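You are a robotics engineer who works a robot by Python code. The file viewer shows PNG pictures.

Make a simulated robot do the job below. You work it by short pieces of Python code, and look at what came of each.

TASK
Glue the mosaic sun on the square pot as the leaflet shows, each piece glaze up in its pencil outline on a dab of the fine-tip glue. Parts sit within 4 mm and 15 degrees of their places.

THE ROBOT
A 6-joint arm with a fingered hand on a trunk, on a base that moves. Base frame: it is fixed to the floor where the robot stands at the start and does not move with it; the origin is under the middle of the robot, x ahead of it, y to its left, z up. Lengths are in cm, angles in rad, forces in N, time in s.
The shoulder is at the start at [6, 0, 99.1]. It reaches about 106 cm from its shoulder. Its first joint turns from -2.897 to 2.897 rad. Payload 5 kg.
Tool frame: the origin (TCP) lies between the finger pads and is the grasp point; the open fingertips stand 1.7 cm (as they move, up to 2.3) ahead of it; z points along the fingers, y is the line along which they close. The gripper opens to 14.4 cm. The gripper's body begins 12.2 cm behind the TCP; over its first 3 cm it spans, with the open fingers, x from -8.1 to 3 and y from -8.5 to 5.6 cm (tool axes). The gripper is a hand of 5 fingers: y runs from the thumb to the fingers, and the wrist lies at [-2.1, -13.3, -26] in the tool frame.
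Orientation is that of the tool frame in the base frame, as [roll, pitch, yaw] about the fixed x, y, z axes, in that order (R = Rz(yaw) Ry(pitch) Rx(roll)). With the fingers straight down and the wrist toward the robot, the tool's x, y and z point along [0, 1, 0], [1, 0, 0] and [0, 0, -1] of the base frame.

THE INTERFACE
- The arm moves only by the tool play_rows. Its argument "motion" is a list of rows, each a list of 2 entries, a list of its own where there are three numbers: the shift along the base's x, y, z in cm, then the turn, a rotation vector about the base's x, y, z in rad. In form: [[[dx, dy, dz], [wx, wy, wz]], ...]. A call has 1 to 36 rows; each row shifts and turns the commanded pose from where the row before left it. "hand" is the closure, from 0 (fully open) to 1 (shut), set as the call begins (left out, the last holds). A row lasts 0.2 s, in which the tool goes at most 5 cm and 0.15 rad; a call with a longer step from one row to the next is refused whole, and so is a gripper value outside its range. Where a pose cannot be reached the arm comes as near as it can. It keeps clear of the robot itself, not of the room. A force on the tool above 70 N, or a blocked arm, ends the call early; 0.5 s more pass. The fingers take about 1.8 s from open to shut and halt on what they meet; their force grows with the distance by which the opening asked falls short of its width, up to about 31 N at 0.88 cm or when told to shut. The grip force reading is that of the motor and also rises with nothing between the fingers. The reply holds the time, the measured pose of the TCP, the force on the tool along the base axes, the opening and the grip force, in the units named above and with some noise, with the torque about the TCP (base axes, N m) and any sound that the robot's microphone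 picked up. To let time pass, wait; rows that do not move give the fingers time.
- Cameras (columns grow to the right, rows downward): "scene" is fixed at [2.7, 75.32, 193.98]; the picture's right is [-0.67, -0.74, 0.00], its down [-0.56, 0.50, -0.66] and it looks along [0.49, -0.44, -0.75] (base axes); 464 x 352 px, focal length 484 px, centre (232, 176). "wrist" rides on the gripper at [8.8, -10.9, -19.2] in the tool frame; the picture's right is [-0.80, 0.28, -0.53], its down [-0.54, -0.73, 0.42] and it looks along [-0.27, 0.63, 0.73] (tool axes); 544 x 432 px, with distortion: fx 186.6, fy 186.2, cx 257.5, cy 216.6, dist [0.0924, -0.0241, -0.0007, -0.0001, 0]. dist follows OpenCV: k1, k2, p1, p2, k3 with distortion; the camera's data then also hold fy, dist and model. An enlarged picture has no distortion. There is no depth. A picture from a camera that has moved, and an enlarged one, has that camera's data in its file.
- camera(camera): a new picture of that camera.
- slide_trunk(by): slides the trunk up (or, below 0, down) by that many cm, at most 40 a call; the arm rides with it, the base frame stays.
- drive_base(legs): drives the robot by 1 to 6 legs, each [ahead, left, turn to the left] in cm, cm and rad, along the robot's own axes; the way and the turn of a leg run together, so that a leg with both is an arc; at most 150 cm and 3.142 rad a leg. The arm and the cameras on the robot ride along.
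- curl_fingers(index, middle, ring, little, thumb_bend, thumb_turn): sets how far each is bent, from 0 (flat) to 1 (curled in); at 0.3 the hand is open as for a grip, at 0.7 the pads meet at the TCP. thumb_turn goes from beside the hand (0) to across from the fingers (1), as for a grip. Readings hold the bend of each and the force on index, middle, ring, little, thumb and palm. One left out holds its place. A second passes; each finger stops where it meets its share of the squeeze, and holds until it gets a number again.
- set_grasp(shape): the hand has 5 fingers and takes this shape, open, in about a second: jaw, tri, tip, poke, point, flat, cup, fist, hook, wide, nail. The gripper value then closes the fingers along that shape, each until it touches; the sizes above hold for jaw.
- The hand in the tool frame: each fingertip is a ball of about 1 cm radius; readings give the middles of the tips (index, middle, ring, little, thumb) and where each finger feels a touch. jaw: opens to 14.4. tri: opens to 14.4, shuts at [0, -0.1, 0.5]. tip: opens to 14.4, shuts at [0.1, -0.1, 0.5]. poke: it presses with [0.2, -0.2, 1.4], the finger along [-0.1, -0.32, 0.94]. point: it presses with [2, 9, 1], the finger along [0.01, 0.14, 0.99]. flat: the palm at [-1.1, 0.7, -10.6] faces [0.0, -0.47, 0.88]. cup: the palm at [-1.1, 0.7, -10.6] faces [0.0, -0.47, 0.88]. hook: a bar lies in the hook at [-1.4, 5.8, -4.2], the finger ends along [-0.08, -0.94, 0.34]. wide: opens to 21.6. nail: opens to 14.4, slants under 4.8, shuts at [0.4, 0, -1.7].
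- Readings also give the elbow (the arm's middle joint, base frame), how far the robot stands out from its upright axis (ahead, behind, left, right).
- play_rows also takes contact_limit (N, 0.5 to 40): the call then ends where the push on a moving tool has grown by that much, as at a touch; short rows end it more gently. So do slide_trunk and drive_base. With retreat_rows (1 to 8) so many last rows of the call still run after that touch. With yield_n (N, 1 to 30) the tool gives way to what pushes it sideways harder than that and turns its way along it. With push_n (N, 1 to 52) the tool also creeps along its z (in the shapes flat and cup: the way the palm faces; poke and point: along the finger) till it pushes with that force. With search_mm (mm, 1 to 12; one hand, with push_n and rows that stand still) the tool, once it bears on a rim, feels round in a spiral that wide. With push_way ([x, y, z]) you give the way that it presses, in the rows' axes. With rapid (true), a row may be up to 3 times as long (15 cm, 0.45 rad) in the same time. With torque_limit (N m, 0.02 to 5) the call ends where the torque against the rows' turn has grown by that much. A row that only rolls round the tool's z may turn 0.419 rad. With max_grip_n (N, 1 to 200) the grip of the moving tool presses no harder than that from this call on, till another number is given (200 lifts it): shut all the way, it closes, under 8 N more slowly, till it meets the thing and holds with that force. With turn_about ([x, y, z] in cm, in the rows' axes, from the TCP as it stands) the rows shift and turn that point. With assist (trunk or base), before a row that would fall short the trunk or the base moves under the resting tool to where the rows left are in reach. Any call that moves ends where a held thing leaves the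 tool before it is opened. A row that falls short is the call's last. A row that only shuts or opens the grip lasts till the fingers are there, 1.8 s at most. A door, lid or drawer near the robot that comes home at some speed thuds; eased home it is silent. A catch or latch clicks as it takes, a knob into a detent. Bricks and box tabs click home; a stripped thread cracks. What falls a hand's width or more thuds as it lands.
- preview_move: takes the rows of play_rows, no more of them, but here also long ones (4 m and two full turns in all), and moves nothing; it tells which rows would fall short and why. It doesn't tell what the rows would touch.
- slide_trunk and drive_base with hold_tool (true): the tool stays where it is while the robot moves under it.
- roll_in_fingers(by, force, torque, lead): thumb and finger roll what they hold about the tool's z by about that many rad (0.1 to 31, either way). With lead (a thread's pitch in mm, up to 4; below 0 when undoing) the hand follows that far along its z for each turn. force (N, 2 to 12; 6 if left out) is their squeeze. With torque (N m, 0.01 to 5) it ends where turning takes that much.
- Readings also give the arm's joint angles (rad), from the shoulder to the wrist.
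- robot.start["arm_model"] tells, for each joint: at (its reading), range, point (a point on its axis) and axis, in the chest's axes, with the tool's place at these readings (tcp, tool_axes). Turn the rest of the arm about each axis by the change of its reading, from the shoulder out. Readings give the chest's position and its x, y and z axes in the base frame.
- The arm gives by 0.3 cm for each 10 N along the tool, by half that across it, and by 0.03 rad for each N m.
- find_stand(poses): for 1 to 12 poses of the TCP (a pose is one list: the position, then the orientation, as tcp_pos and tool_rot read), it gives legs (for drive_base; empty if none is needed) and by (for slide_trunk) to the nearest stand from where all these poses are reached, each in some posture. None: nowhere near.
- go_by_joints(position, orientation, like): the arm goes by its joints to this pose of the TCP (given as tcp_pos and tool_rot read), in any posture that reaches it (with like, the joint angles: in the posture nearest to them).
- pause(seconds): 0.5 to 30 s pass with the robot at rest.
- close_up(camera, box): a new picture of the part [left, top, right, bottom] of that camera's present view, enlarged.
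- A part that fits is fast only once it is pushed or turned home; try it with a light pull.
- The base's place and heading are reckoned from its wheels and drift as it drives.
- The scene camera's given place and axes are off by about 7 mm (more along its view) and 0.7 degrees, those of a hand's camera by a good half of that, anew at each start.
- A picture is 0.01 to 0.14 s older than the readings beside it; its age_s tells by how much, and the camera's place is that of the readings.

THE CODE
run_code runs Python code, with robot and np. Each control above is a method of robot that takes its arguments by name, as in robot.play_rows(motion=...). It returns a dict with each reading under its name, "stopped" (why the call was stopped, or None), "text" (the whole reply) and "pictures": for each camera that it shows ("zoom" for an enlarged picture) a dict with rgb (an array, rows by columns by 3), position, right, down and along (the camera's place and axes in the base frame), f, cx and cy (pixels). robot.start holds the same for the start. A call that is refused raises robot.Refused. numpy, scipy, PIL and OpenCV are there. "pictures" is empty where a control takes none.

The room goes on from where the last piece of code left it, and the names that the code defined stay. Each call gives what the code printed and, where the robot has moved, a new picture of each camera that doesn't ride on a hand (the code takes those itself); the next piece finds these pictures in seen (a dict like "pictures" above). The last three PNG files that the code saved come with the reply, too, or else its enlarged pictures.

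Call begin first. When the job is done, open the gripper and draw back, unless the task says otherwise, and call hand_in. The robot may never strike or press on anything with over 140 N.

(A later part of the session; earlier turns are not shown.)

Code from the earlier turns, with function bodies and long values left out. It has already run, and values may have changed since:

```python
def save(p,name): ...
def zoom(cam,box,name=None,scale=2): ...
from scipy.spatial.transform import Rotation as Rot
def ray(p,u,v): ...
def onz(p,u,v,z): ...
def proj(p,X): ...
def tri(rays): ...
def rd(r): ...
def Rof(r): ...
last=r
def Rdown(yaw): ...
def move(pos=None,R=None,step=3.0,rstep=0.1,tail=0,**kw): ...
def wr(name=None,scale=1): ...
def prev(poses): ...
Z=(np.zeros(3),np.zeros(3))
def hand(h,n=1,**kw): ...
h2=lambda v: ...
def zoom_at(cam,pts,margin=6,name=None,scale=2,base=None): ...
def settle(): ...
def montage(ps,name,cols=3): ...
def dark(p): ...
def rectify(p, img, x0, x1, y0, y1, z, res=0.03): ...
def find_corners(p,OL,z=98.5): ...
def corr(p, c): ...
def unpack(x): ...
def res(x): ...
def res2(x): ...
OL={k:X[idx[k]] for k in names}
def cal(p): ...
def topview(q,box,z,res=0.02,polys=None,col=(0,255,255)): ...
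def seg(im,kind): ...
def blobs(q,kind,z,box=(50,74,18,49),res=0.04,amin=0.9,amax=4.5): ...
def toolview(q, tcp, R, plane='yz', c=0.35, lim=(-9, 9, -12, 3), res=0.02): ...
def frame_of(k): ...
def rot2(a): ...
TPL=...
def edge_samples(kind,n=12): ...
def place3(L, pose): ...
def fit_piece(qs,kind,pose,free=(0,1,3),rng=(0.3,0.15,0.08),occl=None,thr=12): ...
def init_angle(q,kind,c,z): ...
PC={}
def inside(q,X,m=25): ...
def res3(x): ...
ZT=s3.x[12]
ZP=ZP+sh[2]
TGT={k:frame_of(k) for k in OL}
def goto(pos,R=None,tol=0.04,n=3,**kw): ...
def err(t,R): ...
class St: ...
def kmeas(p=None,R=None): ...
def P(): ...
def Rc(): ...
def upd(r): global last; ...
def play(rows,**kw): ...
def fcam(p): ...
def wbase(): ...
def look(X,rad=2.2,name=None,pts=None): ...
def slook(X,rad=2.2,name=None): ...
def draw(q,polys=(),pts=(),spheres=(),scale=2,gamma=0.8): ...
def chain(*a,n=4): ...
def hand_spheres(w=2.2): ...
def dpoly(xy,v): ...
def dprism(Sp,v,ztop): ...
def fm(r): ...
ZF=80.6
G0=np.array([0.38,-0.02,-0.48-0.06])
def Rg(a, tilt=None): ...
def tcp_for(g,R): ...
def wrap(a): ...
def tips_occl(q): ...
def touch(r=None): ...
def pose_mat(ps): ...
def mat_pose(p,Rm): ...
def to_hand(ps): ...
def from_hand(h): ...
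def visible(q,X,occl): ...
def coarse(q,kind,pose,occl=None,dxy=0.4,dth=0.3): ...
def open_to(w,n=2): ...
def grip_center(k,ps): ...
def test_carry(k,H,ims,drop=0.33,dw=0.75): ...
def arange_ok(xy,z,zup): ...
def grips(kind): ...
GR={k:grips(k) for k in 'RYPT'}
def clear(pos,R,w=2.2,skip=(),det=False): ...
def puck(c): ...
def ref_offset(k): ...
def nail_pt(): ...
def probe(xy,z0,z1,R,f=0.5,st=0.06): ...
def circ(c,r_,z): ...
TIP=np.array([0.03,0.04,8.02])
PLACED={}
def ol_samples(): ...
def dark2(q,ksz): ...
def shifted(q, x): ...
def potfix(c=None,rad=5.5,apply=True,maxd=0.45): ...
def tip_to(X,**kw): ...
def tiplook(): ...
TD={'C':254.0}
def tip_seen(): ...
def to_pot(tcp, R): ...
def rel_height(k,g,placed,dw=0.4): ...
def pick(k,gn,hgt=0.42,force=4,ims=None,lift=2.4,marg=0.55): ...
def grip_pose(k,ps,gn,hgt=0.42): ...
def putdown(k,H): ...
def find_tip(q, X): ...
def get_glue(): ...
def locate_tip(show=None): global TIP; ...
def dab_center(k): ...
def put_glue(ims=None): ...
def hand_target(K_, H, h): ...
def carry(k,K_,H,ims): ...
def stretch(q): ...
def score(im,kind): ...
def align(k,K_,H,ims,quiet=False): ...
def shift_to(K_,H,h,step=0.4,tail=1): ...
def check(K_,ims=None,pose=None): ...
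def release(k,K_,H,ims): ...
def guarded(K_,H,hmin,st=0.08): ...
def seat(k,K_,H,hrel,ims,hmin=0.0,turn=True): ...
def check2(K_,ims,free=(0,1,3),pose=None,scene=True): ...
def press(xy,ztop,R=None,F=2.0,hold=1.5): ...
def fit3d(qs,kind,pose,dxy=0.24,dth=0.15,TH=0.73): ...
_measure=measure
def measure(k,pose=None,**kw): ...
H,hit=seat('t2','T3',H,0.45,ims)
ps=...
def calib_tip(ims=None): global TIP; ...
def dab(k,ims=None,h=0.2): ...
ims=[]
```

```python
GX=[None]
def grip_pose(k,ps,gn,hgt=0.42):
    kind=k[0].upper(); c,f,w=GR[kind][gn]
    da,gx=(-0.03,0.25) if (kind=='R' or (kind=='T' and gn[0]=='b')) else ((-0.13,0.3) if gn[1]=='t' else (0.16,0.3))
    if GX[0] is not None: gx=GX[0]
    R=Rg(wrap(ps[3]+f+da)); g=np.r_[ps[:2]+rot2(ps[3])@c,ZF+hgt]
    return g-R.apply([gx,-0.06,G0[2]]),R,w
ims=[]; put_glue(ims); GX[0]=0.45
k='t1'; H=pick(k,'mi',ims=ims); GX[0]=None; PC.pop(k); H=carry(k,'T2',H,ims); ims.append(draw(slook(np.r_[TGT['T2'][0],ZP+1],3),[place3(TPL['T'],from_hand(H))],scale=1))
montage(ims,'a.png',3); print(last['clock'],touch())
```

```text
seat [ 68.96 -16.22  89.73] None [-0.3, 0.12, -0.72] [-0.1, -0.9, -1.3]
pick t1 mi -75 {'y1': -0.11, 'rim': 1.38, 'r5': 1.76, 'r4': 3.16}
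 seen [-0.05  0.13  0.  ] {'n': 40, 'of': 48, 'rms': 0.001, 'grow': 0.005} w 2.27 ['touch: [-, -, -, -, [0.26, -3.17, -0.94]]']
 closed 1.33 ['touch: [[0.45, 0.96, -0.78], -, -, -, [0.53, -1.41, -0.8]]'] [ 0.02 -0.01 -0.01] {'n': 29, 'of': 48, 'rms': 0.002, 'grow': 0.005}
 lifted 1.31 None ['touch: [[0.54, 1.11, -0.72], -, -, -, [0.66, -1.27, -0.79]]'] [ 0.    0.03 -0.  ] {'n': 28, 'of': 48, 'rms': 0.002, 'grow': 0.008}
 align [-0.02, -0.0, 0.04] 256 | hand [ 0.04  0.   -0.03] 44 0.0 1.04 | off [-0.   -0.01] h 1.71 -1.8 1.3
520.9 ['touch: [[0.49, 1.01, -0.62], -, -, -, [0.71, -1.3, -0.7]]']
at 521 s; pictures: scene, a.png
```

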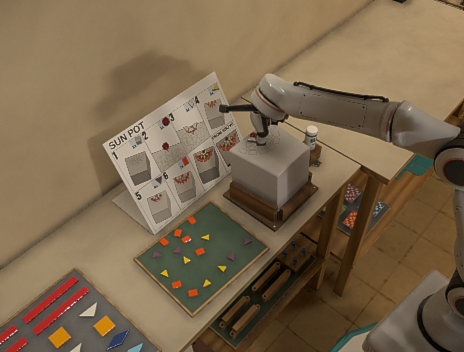

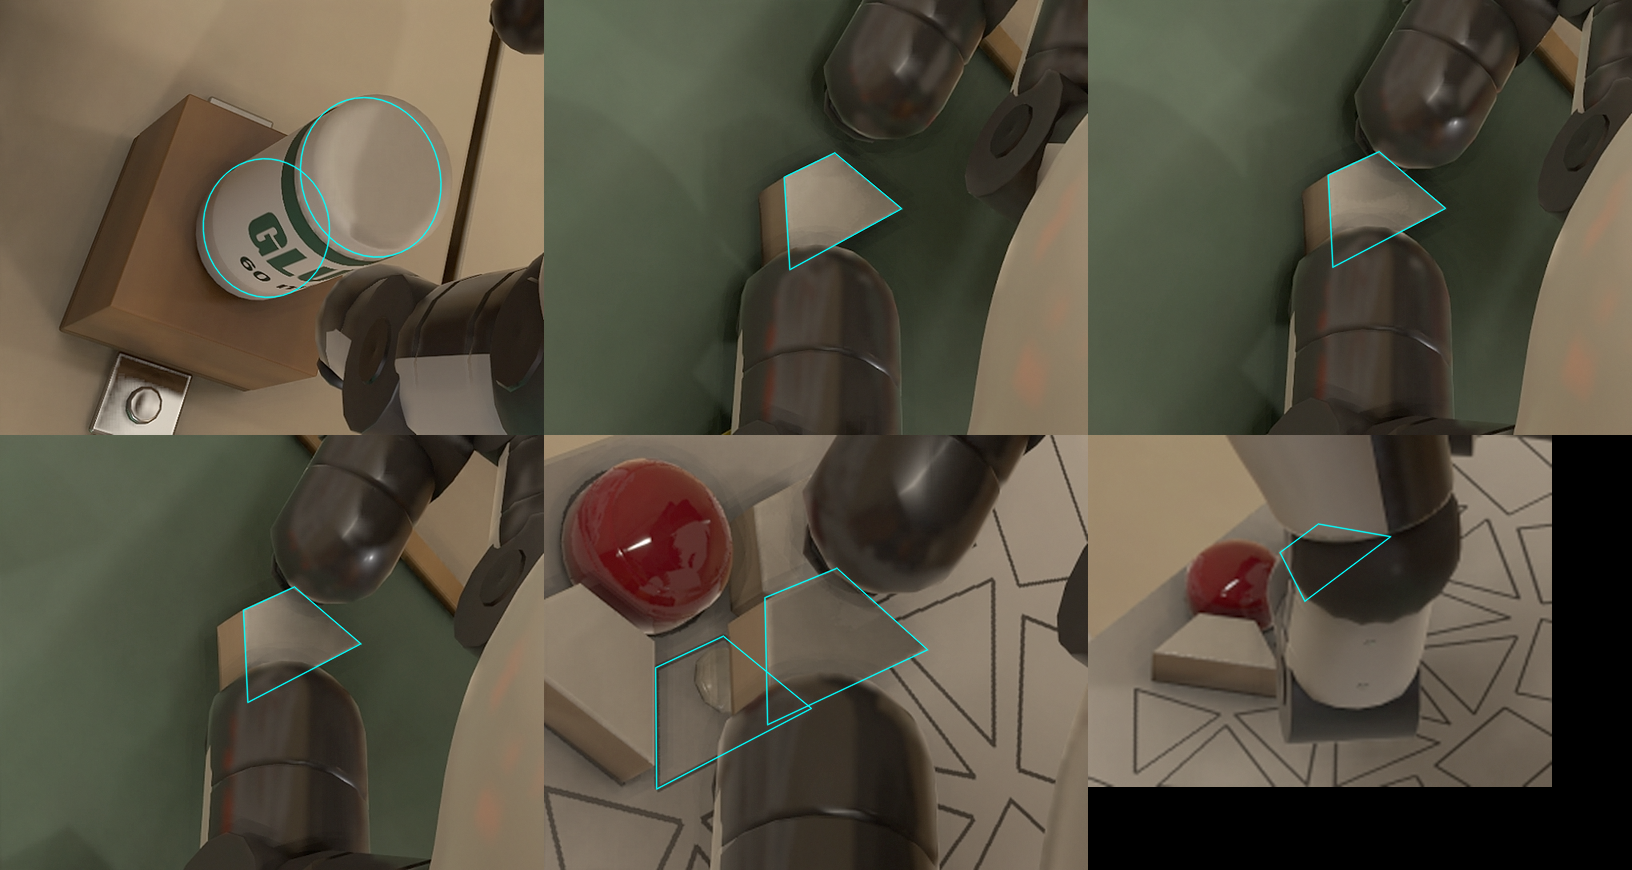

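```python
def seat(k,K_,H,hrel,ims,hmin=0.0,turn=True):
    if turn: t,R=hand_target(K_,H,hrel+0.6); move(t,R,step=0.6,tail=1); H=align(k,K_,H,None)
    for i in range(5):
        off=align.off if np.linalg.norm(align.off)>0.05 else np.zeros(2); dz=(hrel+0.22)-align.h
        play([(np.r_[-0.7*off,dz],(0,0,0)),Z]); H=align(k,K_,H,None)
        if np.linalg.norm(align.off)<0.08: break
    assert np.linalg.norm(align.off)<0.15
    hit,h=guarded(K_,H,hmin); H=align(k,K_,H,ims)
    return H,hit
def finish(k,K_,H,hit,ims):
    assert np.linalg.norm(align.off)<0.17 and align.h<0.58
    if hit and align.h>0.14: play([((0,0,0.08),(0,0,0)),Z])
    ps=release(k,K_,H,ims); return ps
ims=[]; H,hit=seat('t1','T2',H,0.45,ims); ps=finish('t1','T2',H,hit,ims); montage(ims,'a.png',2)
```

```text
align [0.0, 0.0, -0.07] 254 | hand [-0.01  0.01  0.04] 46 0.0 1.8 | off [-0.01  0.  ] h 0.98 2.4 1.3
 align [-0.0, 0.09, 0.03] 237 | hand [ 0.    0.   -0.01] 45 0.0 1.93 | off [-0.01  0.1 ] h 0.71 1.8 1.3
 align [0.03, 0.02, 0.02] 242 | hand [0. 0. 0.] 45 0.0 1.91 | off [0.03 0.05] h 0.69 1.8 1.3
 down to h 0.21 hit True [-0.1, 1.11, 1.83] [3.  2.9] [5.5, 0.1, 0.0, 0.0, 3.4, 0.0] ['touch: [[0.46, 1.19, -0.58], -, -, -, [0.67, -1.19, -0.83]]']
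 align [-0.06, -0.05, -0.01] 228 | hand [-0.01  0.    0.  ] 45 0.0 1.95 | off [-0.03 -0.04] h 0.17 1.8 1.31
 released at 530.8 glue age 42
 check T2 off [-0.05  0.16] 1.7 {'n': 56, 'rms': 0.0, 'grow': 1.73} True
at 532 s; pictures: scene, a.png
```

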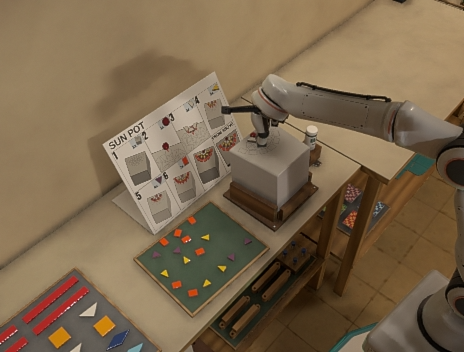

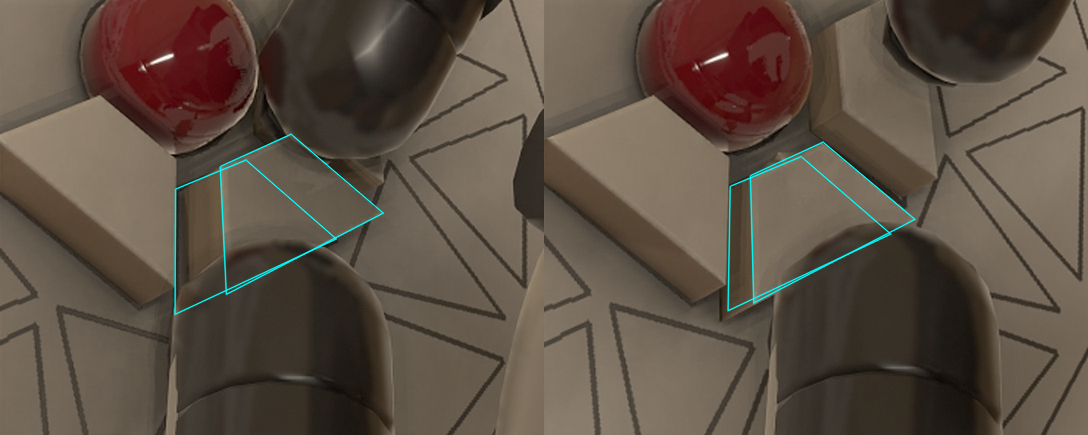

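```python
press(PLACED['T2'][:2]+rot2(TGT['T2'][1])@[-0.15,0],ZP+0.73,Rg(np.radians(-45),0))
def survey(keys,ims,go=True,upd_=True):
    if go: move(P()+[0,0,3],step=1.5); move([69,-2.5,105],Rg(0,0),tail=1)
    info,q=potfix(np.array([70.5,4.]),rad=6.0); print(info)
    for K_ in keys:
        if K_=='C': continue
        c,th=TGT[K_]; qw=look(PLACED[K_],2.0); s=slook(PLACED[K_],2.0)
        if K_[0]=='T': pw,i1=fit3d([qw],'T',PLACED[K_],0.28,0.15); p2,i2=fit3d([s],'T',pw,0.16,0.09)
        else: pw,i1,_=_measure(K_,PLACED[K_],q=qw,dxy=0.28,dth=0.15); p2,i2,_=_measure(K_,pw,q=s,dxy=0.16,dth=0.09)
        print(K_,'wrist',(pw[:2]-c).round(2),round(np.degrees(wrap(pw[3]-th)),1),i1,'scene',(p2[:2]-c).round(2),round(np.degrees(wrap(p2[3]-th)),1),i2)
        if upd_: PLACED[K_]=pw
    polys=[place3(TPL[k[0]],v) for k,v in PLACED.items() if k!='C']
    X=np.mean([PLACED[k][:3] for k in keys],0); rad=max(np.abs(np.array([PLACED[k][:2] for k in keys])-X[:2]).max()+1.3,2)
    ims+=[draw(look(X,rad),polys,scale=1),draw(slook(X,rad*0.8),scale=1)]
ims=[]; survey(['C','T1','T2','T3'],ims); montage(ims,'a.png',2); print(last['clock'])
```

```text
press: first -0.06 end -0.06 [2.8, 0.0, 0.0, 0.1, 0.1, 0.0] [-0.1, 0.4, 2.8] ['touch: [[0.88, 1.48, -0.49], -, -, -, -]']
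{'x': [0.05, -0.03, -0.04], 'r': [0.001, 0.004, 0.0], 'n': 526, 'of': 526, 'rms': 0.001, 'good': True}
T1 wrist [0.1  0.09] 4.6 {'n': 70, 'rms': 0.0, 'grow': 1.66} scene [0.11 0.11] 5.2 {'n': 84, 'rms': 0.0, 'grow': 0.88}
T2 wrist [-0.05  0.16] 2.3 {'n': 70, 'rms': 0.0, 'grow': 1.98} scene [-0.02  0.16] 1.1 {'n': 84, 'rms': 0.0, 'grow': 1.59}
T3 wrist [0.02 0.  ] 0.6 {'n': 84, 'rms': 0.0, 'grow': 1.63} scene [ 0.05 -0.02] 1.1 {'n': 70, 'rms': 0.0, 'grow': 1.78}
540.3
at 540 s; pictures: scene, a.png
```

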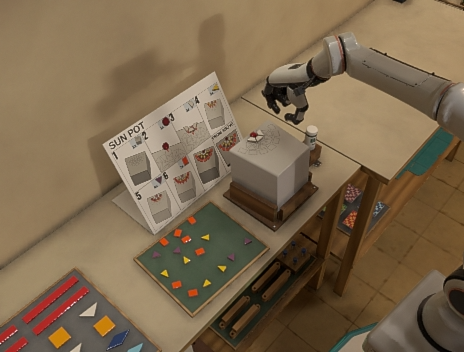

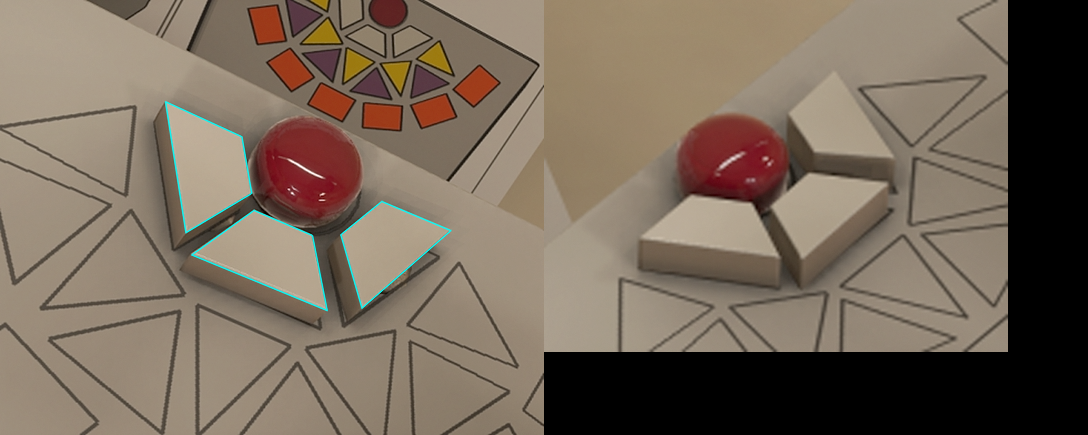

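```python
r=upd(robot.set_grasp(shape='poke')); print(r['fingertips'])
def side_test(K_,edge_pt,u,Fmax=1.0,maxin=0.2):
    # ball of the index tip against the top edge at edge_pt, pushing along u
    Rp=Rdown(np.pi/2); b=np.array(last['fingertips'][0]); u=np.r_[u,0]; zc=1.15; d0=np.sqrt(1-(zc-0.73)**2)
    c=np.r_[edge_pt,ZP+zc]-u*d0
    move(c-u*0.3+[0,0,1.5]-Rp.apply(b),Rp,step=2); potfix(np.array(edge_pt),rad=5); move(c-u*0.3-Rc().apply(b),step=0.5,tail=1); potfix(np.array(edge_pt),rad=5)
    before=slook(PLACED[K_],2.0); log=[]
    for i in range(14):
        r=play([(u*0.05,(0,0,0)),Z]); pen=(P()+Rc().apply(b)-c)@u; log.append((round(float(pen),2),r['finger forces'][0]))
        if r['finger forces'][0]>Fmax or pen>maxin: break
    r=play([Z,Z,Z]); print(K_,log,r['mean force'],touch())
    move(P()-u*0.5,step=0.25); move(P()+[0,0,2.5],step=1.25); return before
c,th=TGT['T3']; u=rot2(th)@[1,0]
b4=side_test('T3',PLACED['T3'][:2]-u*0.625,u)
ims=[draw(b4,scale=1)]; survey(['T1','T2','T3'],ims); montage(ims,'a.png',3)
```

```text
[[0.15, 0.58, 0.6], [-1.3, -0.54, -6.06], [-3.5, -1.01, -7.55], [-5.47, -1.3, -8.19], [1.68, -0.11, -5.57]]
T3 [(-0.28, 0.1), (-0.23, 0.1), (-0.19, 0.0), (-0.14, 0.0), (-0.09, 0.0), (-0.04, 0.0), (0.02, 0.0), (0.06, 0.0), (0.1, 0.0), (0.15, 0.0), (0.2, 0.1)] [0.12, 0.05, -0.38] []
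{'x': [-0.03, 0.05, -0.04], 'r': [0.004, -0.002, -0.001], 'n': 488, 'of': 488, 'rms': 0.001, 'good': True}
T1 wrist [0.1  0.09] 4.6 {'n': 70, 'rms': 0.0, 'grow': 1.59} scene [0.1  0.11] 5.2 {'n': 84, 'rms': 0.0, 'grow': 0.86}
T2 wrist [-0.05  0.16] 1.7 {'n': 70, 'rms': 0.0, 'grow': 1.95} scene [-0.03  0.17] 1.7 {'n': 84, 'rms': 0.0, 'grow': 1.57}
T3 wrist [0.01 0.01] 0.6 {'n': 84, 'rms': 0.0, 'grow': 1.69} scene [ 0.04 -0.02] 0.6 {'n': 70, 'rms': 0.0, 'grow': 1.75}
at 555 s; pictures: scene, a.png
```

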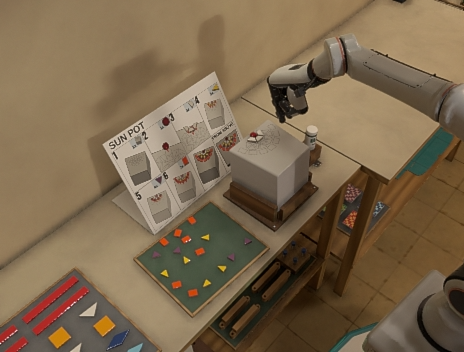

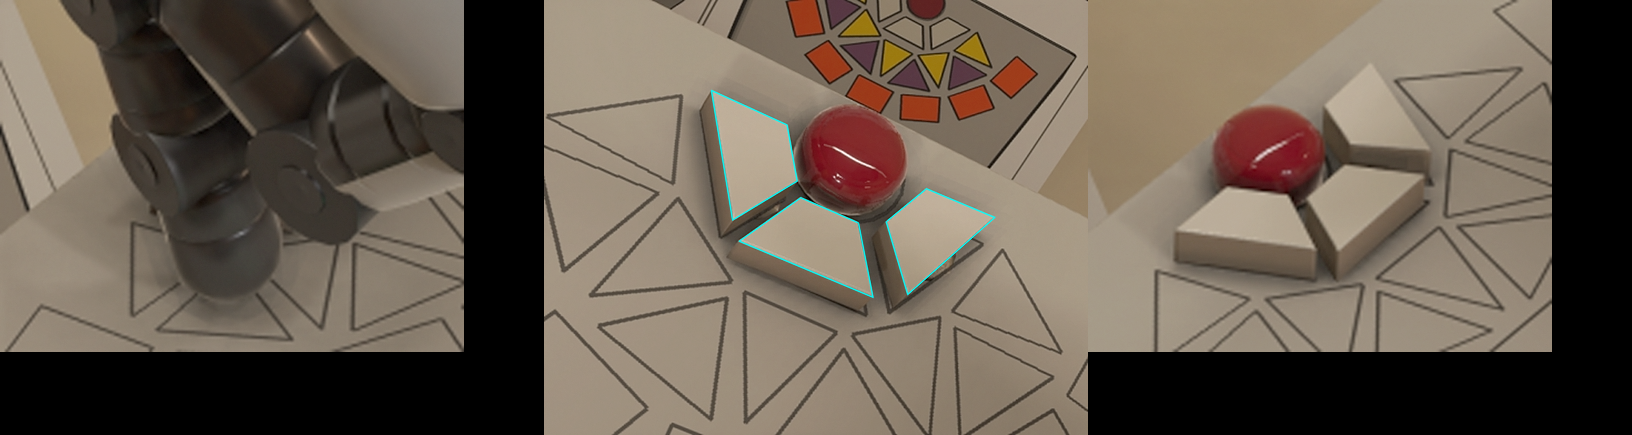

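```python
print(last['fingertips'],last['width'],last['bend'])
r=hand(1.0,3,max_grip_n=4); print(r['fingertips'],r['finger forces'])
q=look(P()+Rc().apply([0,0,0.5]),2); s=slook(P()+Rc().apply([0,0,0.5]),2.5); sp=[(P()+Rc().apply(last['fingertips'][0]),1.0)]
montage([draw(q,spheres=sp,scale=1,gamma=0.6),draw(s,spheres=sp,scale=1,gamma=0.6)],'a.png',2)
```

```text
[[0.33, -0.14, 0.37], [-1.27, -0.5, -6.77], [-3.5, -1.0, -7.83], [-5.27, -1.2, -8.62], [0.9, -0.46, -5.82]] 0.0 [0.71, 0.93, 0.95, 0.96, 1.0, 1.0]
[[0.33, -0.14, 0.37], [-1.27, -0.5, -6.77], [-3.5, -1.0, -7.83], [-5.27, -1.2, -8.62], [0.9, -0.46, -5.82]] [0.0, 0.0, 0.1, 0.0, 0.0, 0.0]
at 556 s; pictures: scene, a.png
```

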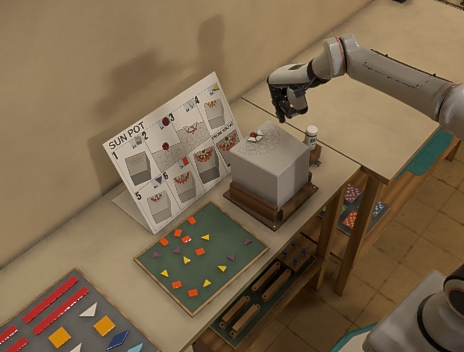

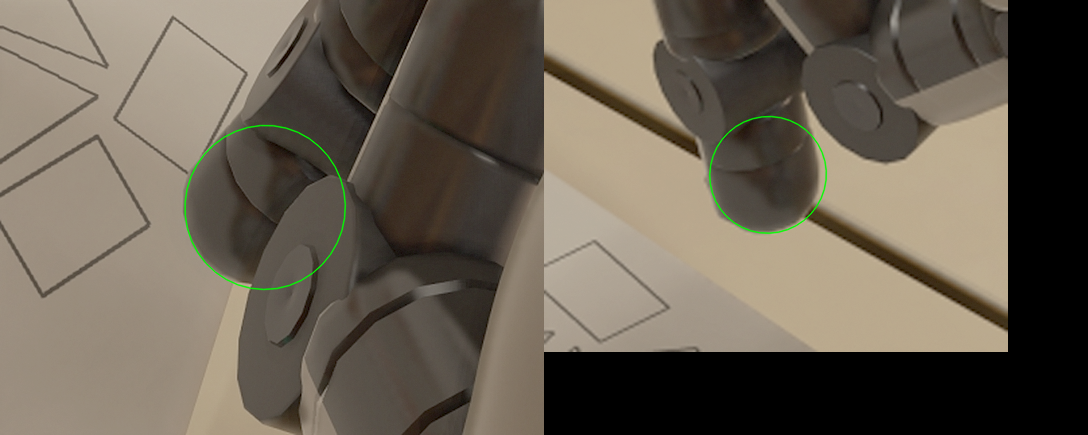

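```python
def side_test(K_,edge_pt,u,Fmax=1.0,maxin=0.15,d=0.55,Rp=None):
    Rp=Rdown(np.pi/2) if Rp is None else Rp; b=np.array(last['fingertips'][0]); u=np.r_[u,0]; zc=1.2; d0=np.sqrt(1-(zc-0.73)**2)
    c=np.r_[edge_pt,ZP+zc]-u*d0
    move(c-u*d+[0,0,1.5]-Rp.apply(b),Rp,step=2); potfix(np.array(edge_pt),rad=5); move(c-u*d-Rc().apply(b),step=0.5,tail=1); potfix(np.array(edge_pt),rad=5)
    log=[]
    for i in range(18):
        r=play([(u*0.05,(0,0,0)),Z]); pen=(P()+Rc().apply(b)-c)@u; log.append((round(float(pen),2),r['finger forces'][0]))
        if r['finger forces'][0]>Fmax or pen>maxin: break
    r=play([Z,Z,Z]); print(K_,log,r['mean force'],touch()); during=slook(PLACED[K_],2.0)
    move(P()-u*0.5,step=0.25); move(P()+[0,0,2.5],step=1.25); return during
b4=side_test('T3',PLACED['T3'][:2]-u*0.625,u)
ims=[draw(b4,scale=1)]; survey(['T1','T2','T3'],ims); montage(ims,'a.png',3)
```

```text
T3 [(-0.47, 0.1), (-0.42, 0.0), (-0.37, 0.0), (-0.33, 0.0), (-0.26, 0.0), (-0.21, 0.0), (-0.14, 0.1), (-0.09, 0.0), (-0.04, 0.3), (0.01, 1.8)] [-2.41, 1.97, 1.55] ['touch: [[-0.41, 0.64, 0.86], -, -, -, -]']
{'x': [-0.09, -0.05, -0.05], 'r': [0.0, 0.002, -0.002], 'n': 491, 'of': 491, 'rms': 0.001, 'good': True}
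T1 wrist [0.09 0.09] 5.2 {'n': 70, 'rms': 0.0, 'grow': 1.62} scene [0.11 0.11] 5.2 {'n': 84, 'rms': 0.0, 'grow': 0.88}
T2 wrist [-0.05  0.16] 1.7 {'n': 70, 'rms': 0.0, 'grow': 1.97} scene [-0.02  0.16] 1.1 {'n': 84, 'rms': 0.0, 'grow': 1.58}
T3 wrist [0.02 0.  ] 0.6 {'n': 84, 'rms': 0.0, 'grow': 1.68} scene [ 0.05 -0.02] 1.1 {'n': 70, 'rms': 0.0, 'grow': 1.75}
at 569 s; pictures: scene, a.png
```

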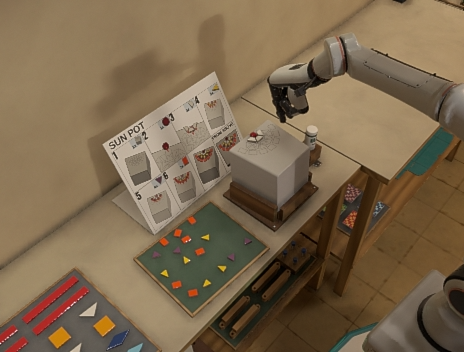

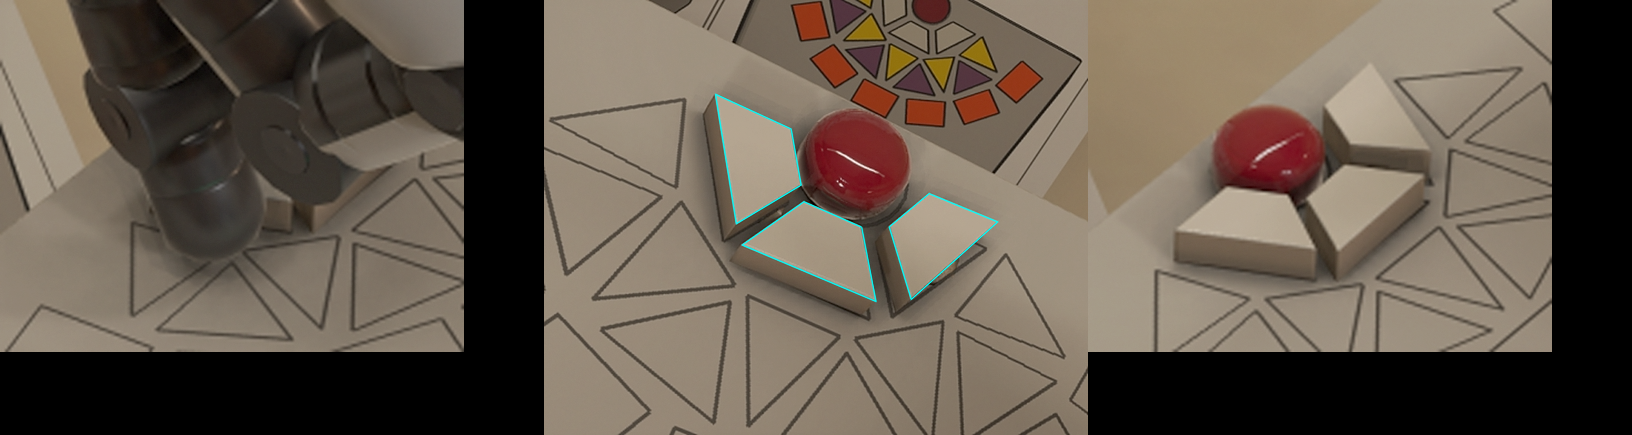

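```python
upd(robot.set_grasp(shape='nail')); hand(0.85,2)
def rescan():
    for k in list(PC):
        s=slook(PC[k],2.0); ps,info,_=_measure(k,PC[k],q=s,dxy=0.48,dth=0.3); d=(ps-PC[k])[[0,1,3]]
        ok=info['n']>=0.9*info['of']; print(k,d.round(2),info['n'],ok,end=' | ')
        if ok: PC[k]=ps
    print()
rescan()
def rel_height(K_,gn,placed):
    kind=K_[0]; c0,th=TGT[K_]; ps=np.r_[c0,0,th,0,0]; t,R,w=grip_pose(K_,ps,gn); Hs=hand_spheres(w-0.35)[:38]
    for h in np.arange(0,0.8,0.04):
        Sp=np.c_[t+[0,0,ZP-ZF+h]+R.apply(Hs[:,:3]),Hs[:,3]]; m=9
        for n in placed:
            v=place3(TPL[n[0]]*(1.05 if n=='C' else 1),PLACED[n]) if n in PLACED else OL[n]
            m=min(m,dprism(Sp,v,ZP+(0.92 if n=='C' else 0.73)))
        if m>0.0: return round(float(h),2)
def options(kind):
    for k,ps in PC.items():
        if k[0].upper()!=kind: continue
        s=k+': '
        for g in GR[kind]:
            t,R,w=grip_pose(k,ps,g); a=np.degrees(np.arctan2(*R.apply([0,1,0])[1::-1]))
            if -100<a<115: cl=clear(t,R,w-0.05,skip=[k]); m=min(cl,key=cl.get); s+=f' {g} {a:.0f} ({m} {cl[m]})'
        print(s)
    for K_ in TGT:
        if K_[0]!=kind or K_ in PLACED: continue
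        s=K_+': '
        for g in GR[kind]:
            t,R,w=grip_pose(K_,np.r_[TGT[K_][0],0,TGT[K_][1],0,0],g); a=np.degrees(np.arctan2(*R.apply([0,1,0])[1::-1]))
            if -95<a<88: s+=f' {g} {a:.0f} h={rel_height(K_,g,list(PLACED))}/{rel_height(K_,g,list(PLACED)+[n for n in TGT if n[0]==kind and n!=K_])}'
        print(s)
options('Y')
```

```text
r1 [-0.02 -0.01 -0.  ] 48 True | r2 [-0.02 -0.01 -0.  ] 48 True | r3 [-0.02 -0.01  0.  ] 48 True | r4 [-0.01 -0.01  0.  ] 48 True | r5 [-0.03  0.08 -0.  ] 48 True | r6 [-0.02 -0.01 -0.  ] 48 True | r7 [-0.01 -0.01 -0.  ] 48 True | y1 [-0.15  0.3   0.02] 36 True | y2 [-0.01 -0.01 -0.  ] 36 True | y3 [0.02 0.12 0.  ] 36 True | y4 [-0.01 -0.01  0.  ] 36 True | y5 [-0.01 -0.   -0.  ] 36 True | p1 [-0.02 -0.01  0.  ] 36 True | p2 [ 0.    0.02 -0.01] 36 True | p3 [-0.01 -0.01  0.  ] 36 True | p4 [-0.02 -0.02  0.  ] 36 True | 
y1:  bt 45 (r4 0.39) li -7 (r1 1.88) mt -68 (r5 0.17)
y2:  bi 10 (r6 0.03) lt -74 (rim 0.11) mt 61 (rim 0.15)
y3:  bt -14 (p2 0.01) lt 98 (r5 0.05) li -65 (r5 0.5) mi 70 (r5 0.19)
y4:  bt 16 (rim 0.56) li -35 (rim 0.62) mt -96 (p4 0.29) mi 100 (p4 0.04)
y5:  bt 90 (r7 0.07) bi -73 (r7 0.01) li 39 (rim 0.57) mt -22 (rim 0.56)
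Y1:  bi 88 h=0.32/0.32 lt 3 h=0.0/0.12 mi -24 h=0.0/0.36
Y2:  bi 52 h=0.36/0.36 lt -33 h=0.0/0.36 mi -61 h=0.0/0.36
Y3:  bi 16 h=0.32/0.32 lt -68 h=0.0/0.4 mt 67 h=0.4/0.4
Y4:  bi -20 h=0.32/0.32 mt 31 h=0.32/0.32
Y5:  bi -56 h=0.32/0.32 li 56 h=0.36/0.36 mt -5 h=0.0/0.0
at 574 s; pictures: scene, 1236_zoom.png, 1237_zoom.png, 1238_zoom.png
```

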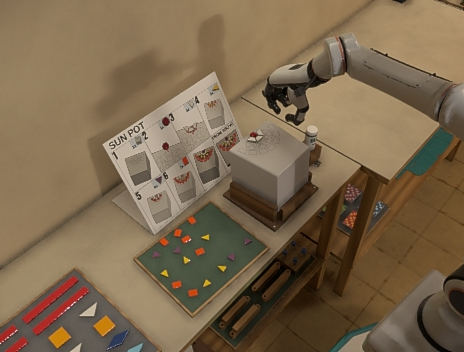

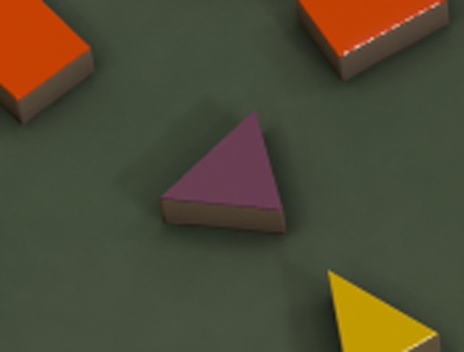

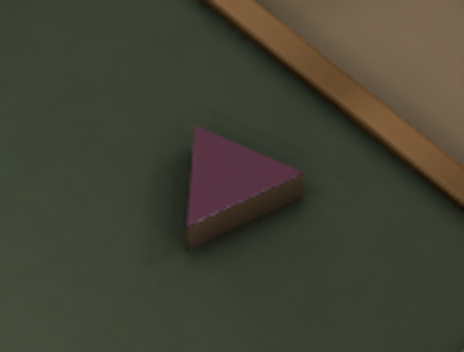

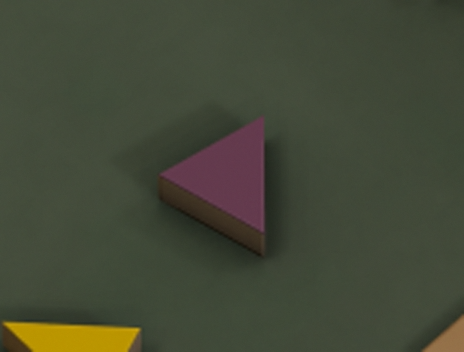

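```python
Ys=['Y1','Y2','Y3','Y4','Y5']
for K_ in Ys:
    for g in GR['Y']:
        t,R,w=grip_pose(K_,np.r_[TGT[K_][0],0,TGT[K_][1],0,0],g); a=np.degrees(np.arctan2(*R.apply([0,1,0])[1::-1]))
        if -110<a<100 and rel_height(K_,g,list(PLACED))<0.2:
            tt=t+[0,0,ZP-ZF]
            print(K_,g,round(a),{n:rel_height(K_,g,list(PLACED)+[n]) for n in Ys if n!=K_},prev([(tt+[0,0,5],R),(tt,R)])[:60])
```

```text
Y1 lt 3 {'Y2': 0.12, 'Y3': 0.0, 'Y4': 0.0, 'Y5': 0.0} every row is in reach
Y1 mi -24 {'Y2': 0.36, 'Y3': 0.0, 'Y4': 0.0, 'Y5': 0.0} every row is in reach
Y2 lt -33 {'Y1': 0.36, 'Y3': 0.16, 'Y4': 0.0, 'Y5': 0.0} every row is in reach
Y2 mi -61 {'Y1': 0.08, 'Y3': 0.36, 'Y4': 0.0, 'Y5': 0.0} every row is in reach
Y3 lt -68 {'Y1': 0.0, 'Y2': 0.4, 'Y4': 0.16, 'Y5': 0.0} every row is in reach
Y3 mi -96 {'Y1': 0.08, 'Y2': 0.08, 'Y4': 0.36, 'Y5': 0.08} every row is in reach
Y4 lt -104 {'Y1': 0.0, 'Y2': 0.0, 'Y3': 0.36, 'Y5': 0.16} every row is in reach
Y5 mt -5 {'Y1': 0.0, 'Y2': 0.0, 'Y3': 0.0, 'Y4': 0.0} every row is in reach
at 574 s; pictures: scene
```

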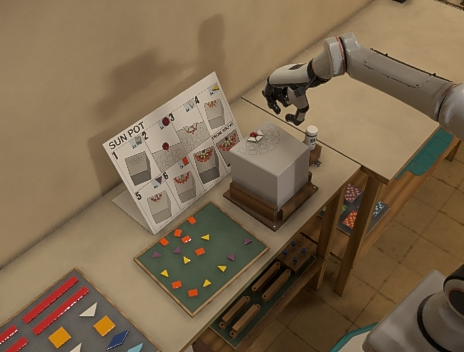

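```python
def tool_a(R=None): return np.arctan2(*(Rc() if R is None else R).apply([0,1,0])[1::-1])
def best_spot(k,g_now,g_next,a_rng=(-40,70),arange_now=(-65,85)):
    kind=k[0].upper(); best=[]
    for th in np.radians(np.arange(0,360,15)):
        ps=np.r_[60,30,ZT,th,0,0]; a1=np.degrees(tool_a(grip_pose(k,ps,g_now)[1])); a2=np.degrees(tool_a(grip_pose(k,ps,g_next)[1]))
        if not(arange_now[0]<a1<arange_now[1] and a_rng[0]<a2<a_rng[1]): continue
        for x in np.arange(54.5,70,1.5):
            for y in np.arange(25,43,1.5):
                ps=np.r_[x,y,ZT,th,0,0]; dn=min(np.linalg.norm(v[:2]-ps[:2]) for n,v in PC.items() if n!=k)
                if dn<4.2: continue
                m=9
                for g in (g_now,g_next):
                    t,R,w=grip_pose(k,ps,g); cl=clear(t,R,w-0.05,skip=[k]); m=min(m,min((v-1.5 if n in('pot','cradle','leaf') else v) for n,v in cl.items()))
                best.append((min(m,0.8)+0.05*min(dn,6)-0.01*np.linalg.norm(ps[:2]-PC[k][:2]),m,ps))
    b=max(best,key=lambda b:b[0]); print('spot',b[1],b[2][[0,1]],round(np.degrees(b[2][3]))); return b[2]
def soft_open(dw=0.7):
    w=last['width']; hand(1.0,2,max_grip_n=1.5); return open_to(w+dw,2)
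def reorient(k,g_now,ps_new,drop=0.33,ims=None):
    H=pick(k,g_now); pp=from_hand(H); R=Rg(tool_a()+wrap(ps_new[3]-pp[3]))
    move(P()+[0,0,1]); move(np.r_[ps_new[:2],ZT+3]-R.apply(H[0]),R); move(np.r_[ps_new[:2],ZT+drop]-R.apply(H[0]),R,step=0.9,tail=1)
    pp,info,im=measure(k,from_hand(H)); H=to_hand(pp); soft_open(); pl=from_hand(H); pl[2]=ZT; pl[4:]=0
    ps,info,im=measure(k,pl); d=ps-pl; print(' landed (tool axes)',Rc().inv().apply(d[:3])[:2].round(2),round(np.degrees(d[3]),1),info)
    move(P()+[0,0,1.8],step=0.6); PC[k],info,im=measure(k,ps)
    if ims is not None: ims.append(im)
ims=[]
reorient('y1','bt',best_spot('y1','bt','lt'),ims=ims)
reorient('y4','bt',best_spot('y4','bt','lt'),ims=ims)
montage(ims,'a.png',2)
```

```text
spot 0.84 [63.5 28. ] 315
pick y1 bt 52 {'r4': 0.39, 'r3': 2.07, 'r5': 2.87, 'r1': 3.19}
 seen [ 0.05 -0.03  0.  ] {'n': 17, 'of': 36, 'rms': 0.001, 'grow': -0.0} w 2.22 []
 closed 1.43 ['touch: [[0.52, 1.14, -0.82], -, -, -, [0.63, -1.08, -0.8]]'] [0.07 0.11 0.01] {'n': 16, 'of': 36, 'rms': 0.001, 'grow': 0.0}
 lifted 1.42 None ['touch: [[0.46, 1.06, -0.67], -, -, -, [0.59, -1.11, -0.7]]'] [-0.03  0.02  0.01] {'n': 16, 'of': 36, 'rms': 0.002, 'grow': -0.0}
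 landed (tool axes) [0.11 0.06] 0.3 {'n': 21, 'of': 36, 'rms': 0.001, 'grow': -0.003}
spot 0.6 [56.  32.5] 315
pick y4 bt 23 {'rim': 0.56, 'r5': 2.0, 'p4': 2.73, 'y3': 3.69}
 seen [ 0.01 -0.09 -0.  ] {'n': 18, 'of': 36, 'rms': 0.001, 'grow': -0.0} w 2.32 []
 closed 1.41 ['touch: [[0.49, 1.1, -0.68], -, -, -, [0.52, -1.12, -0.73]]'] [ 0.04  0.07 -0.01] {'n': 17, 'of': 36, 'rms': 0.002, 'grow': -0.0}
 lifted 1.41 None ['touch: [[0.38, 1.12, -0.66], -, -, -, [0.51, -1.12, -0.67]]'] [ 0.03 -0.    0.  ] {'n': 18, 'of': 36, 'rms': 0.002, 'grow': 0.0}
 landed (tool axes) [0.02 0.04] 1.0 {'n': 19, 'of': 36, 'rms': 0.001, 'grow': -0.0}
at 610 s; pictures: scene, a.png
```

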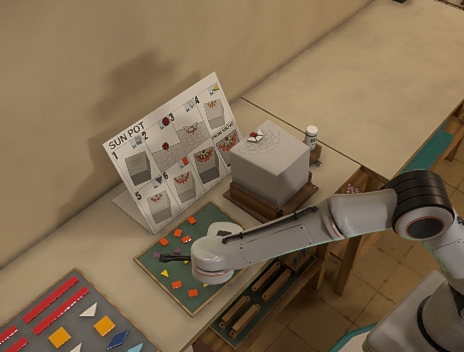

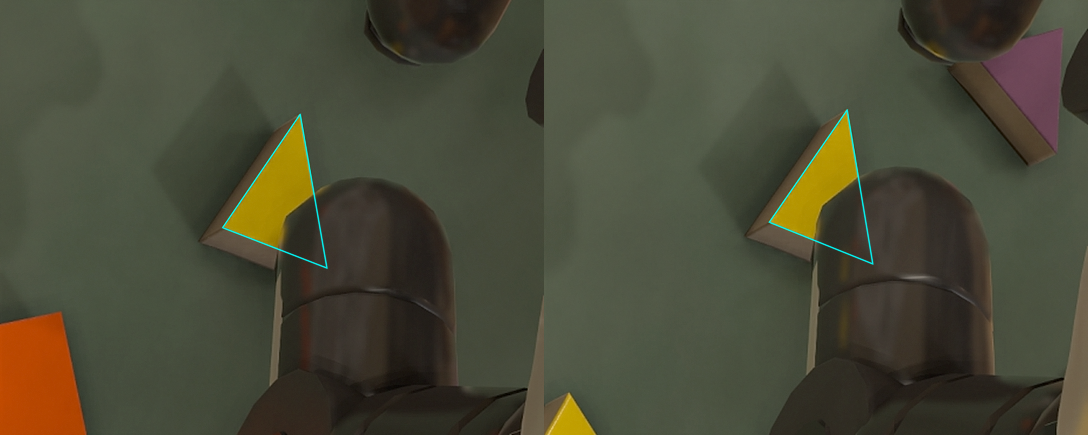

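```python
ims=[]
reorient('y3','mi',best_spot('y3','mi','lt'),ims=ims)
reorient('y2','mt',best_spot('y2','mt','lt',a_rng=(-50,70),arange_now=(-65,100)),ims=ims)
montage(ims,'a.png',2)
```

```text
spot 0.81 [60.5 38.5] 315
pick y3 mi 61 {'r5': 0.19, 'y2': 1.46, 'p2': 2.44, 'y1': 3.4}
 seen [0.07 0.   0.  ] {'n': 21, 'of': 36, 'rms': 0.001, 'grow': 0.004} w 1.79 ['touch: [-, -, -, -, [-0.29, -3.22, -1.15]]']
 closed 0.65 ['touch: [[0.75, 0.67, -0.72], -, -, -, [0.7, -0.98, -0.68]]'] [-0.14 -0.03  0.02] {'n': 15, 'of': 36, 'rms': 0.002, 'grow': -0.0}
 lifted 0.61 None ['touch: [[0.76, 0.75, -0.63], -, -, -, [0.7, -1.1, -0.72]]'] [-0.07 -0.05  0.03] {'n': 14, 'of': 36, 'rms': 0.011, 'grow': -0.017}
 landed (tool axes) [0.06 0.12] -1.8 {'n': 22, 'of': 36, 'rms': 0.001, 'grow': -0.0}
spot 0.29 [65.  41.5] 210
pick y2 mt 68 {'rim': 0.15, 'y3': 0.88, 'r6': 2.44, 'p1': 3.28}
 seen [ 0.03 -0.03  0.  ] {'n': 21, 'of': 36, 'rms': 0.0, 'grow': 0.0} w 1.71 []
 closed 0.94 ['touch: [[0.53, 0.79, -0.81], -, -, -, [0.64, -0.9, -0.74]]'] [-0.02  0.16  0.01] {'n': 19, 'of': 36, 'rms': 0.001, 'grow': -0.001}
 lifted 0.94 None ['touch: [[0.5, 0.83, -0.85], -, -, -, [0.56, -0.88, -0.73]]'] [ 0.01  0.   -0.  ] {'n': 19, 'of': 36, 'rms': 0.001, 'grow': 0.004}
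 landed (tool axes) [-0.06 -0.1 ] 2.1 {'n': 23, 'of': 36, 'rms': 0.001, 'grow': -0.001}
at 643 s; pictures: scene, a.png
```

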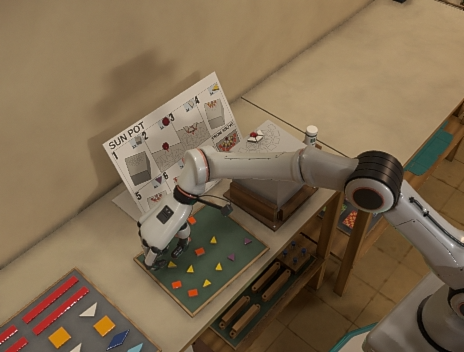

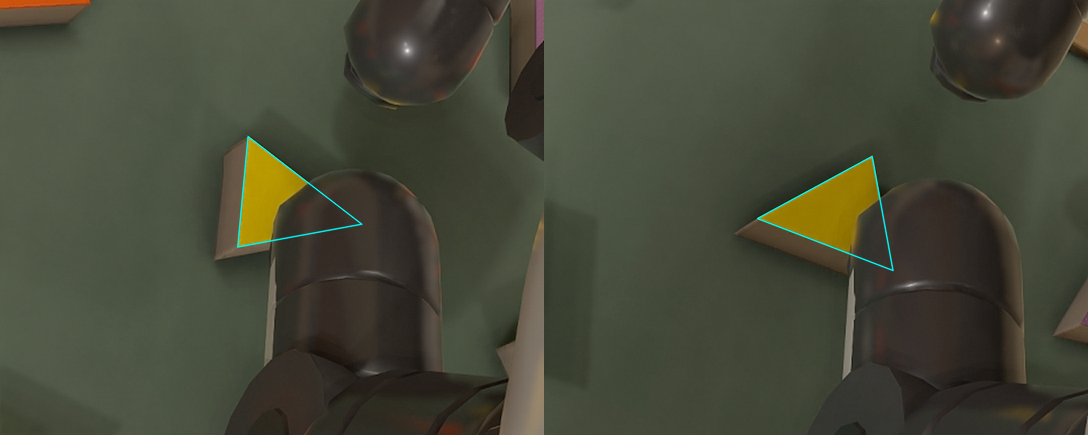

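```python
ims=[]; k='y2'; H=pick(k,'lt',ims=ims)
pp=from_hand(H); p6,i6,im=measure(k,pp,free=(0,1,2,3,4,5)); print('6dof',(p6-pp).round(2),i6)
p_=P(); R_=Rc(); move(p_+[-4,-5,16],Rot.from_rotvec([0,0,0.6])*R_); ims.append(draw(slook(from_hand(H),2.5),[place3(TPL['Y'],from_hand(H))],scale=1)); move(p_+[0,0,4],R_); r=move(p_,R_,step=2)
pp=from_hand(H); ps3,info,im0=measure(k,pp); print('carried',r['width'],(ps3-pp)[[0,1,3]].round(2),info,touch()); H=to_hand(ps3); ims.append(im0)
p6,i6,im=measure(k,ps3,free=(0,1,2,3,4,5)); print('6dof',(p6-ps3).round(2),i6)
move(P()+[0,0,ZT+0.2-ps3[2]],step=0.6,tail=1); pp,info,im=measure(k,from_hand(H)); H=to_hand(pp); soft_open(); pl=from_hand(H); pl[2]=ZT; pl[4:]=0
ps,info,im=measure(k,pl); d=ps-pl; print(' landed (tool axes)',Rc().inv().apply(d[:3])[:2].round(2),round(np.degrees(d[3]),1),info); ims.append(im)
move(P()+[0,0,1.8],step=0.6); PC[k],info,im=measure(k,ps)
montage(ims,'a.png',3)
```

```text
pick y2 lt -37 {'p2': 0.3, 'r6': 0.88, 'rim': 1.18, 'r2': 2.05}
 seen [-0.09 -0.06 -0.01] {'n': 16, 'of': 36, 'rms': 0.001, 'grow': 0.0} w 1.71 []
 closed 0.79 ['touch: [[0.4, 0.68, -0.73], -, -, -, [0.39, -0.95, -0.64]]'] [-0.04 -0.02  0.  ] {'n': 9, 'of': 36, 'rms': 0.001, 'grow': 0.0}
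 lifted 0.71 None ['touch: [[0.42, 0.69, -0.68], -, -, -, [0.33, -0.88, -0.63]]'] [-0.01  0.01 -0.  ] {'n': 7, 'of': 36, 'rms': 0.001, 'grow': 0.0}
6dof [-0.01  0.03  0.05  0.   -0.02  0.04] {'n': 6, 'of': 36, 'rms': 0.001, 'grow': -0.0}
carried 0.74 [0.03 0.   0.01] {'n': 7, 'of': 36, 'rms': 0.0, 'grow': -0.0} ['touch: [[0.48, 0.72, -0.72], -, -, -, [0.36, -0.92, -0.71]]']
6dof [-0.01  0.03  0.04 -0.   -0.03  0.03] {'n': 7, 'of': 36, 'rms': 0.0, 'grow': -0.0}
 landed (tool axes) [-0.01  0.03] 0.8 {'n': 15, 'of': 36, 'rms': 0.001, 'grow': -0.0}
at 663 s; pictures: scene, a.png
```

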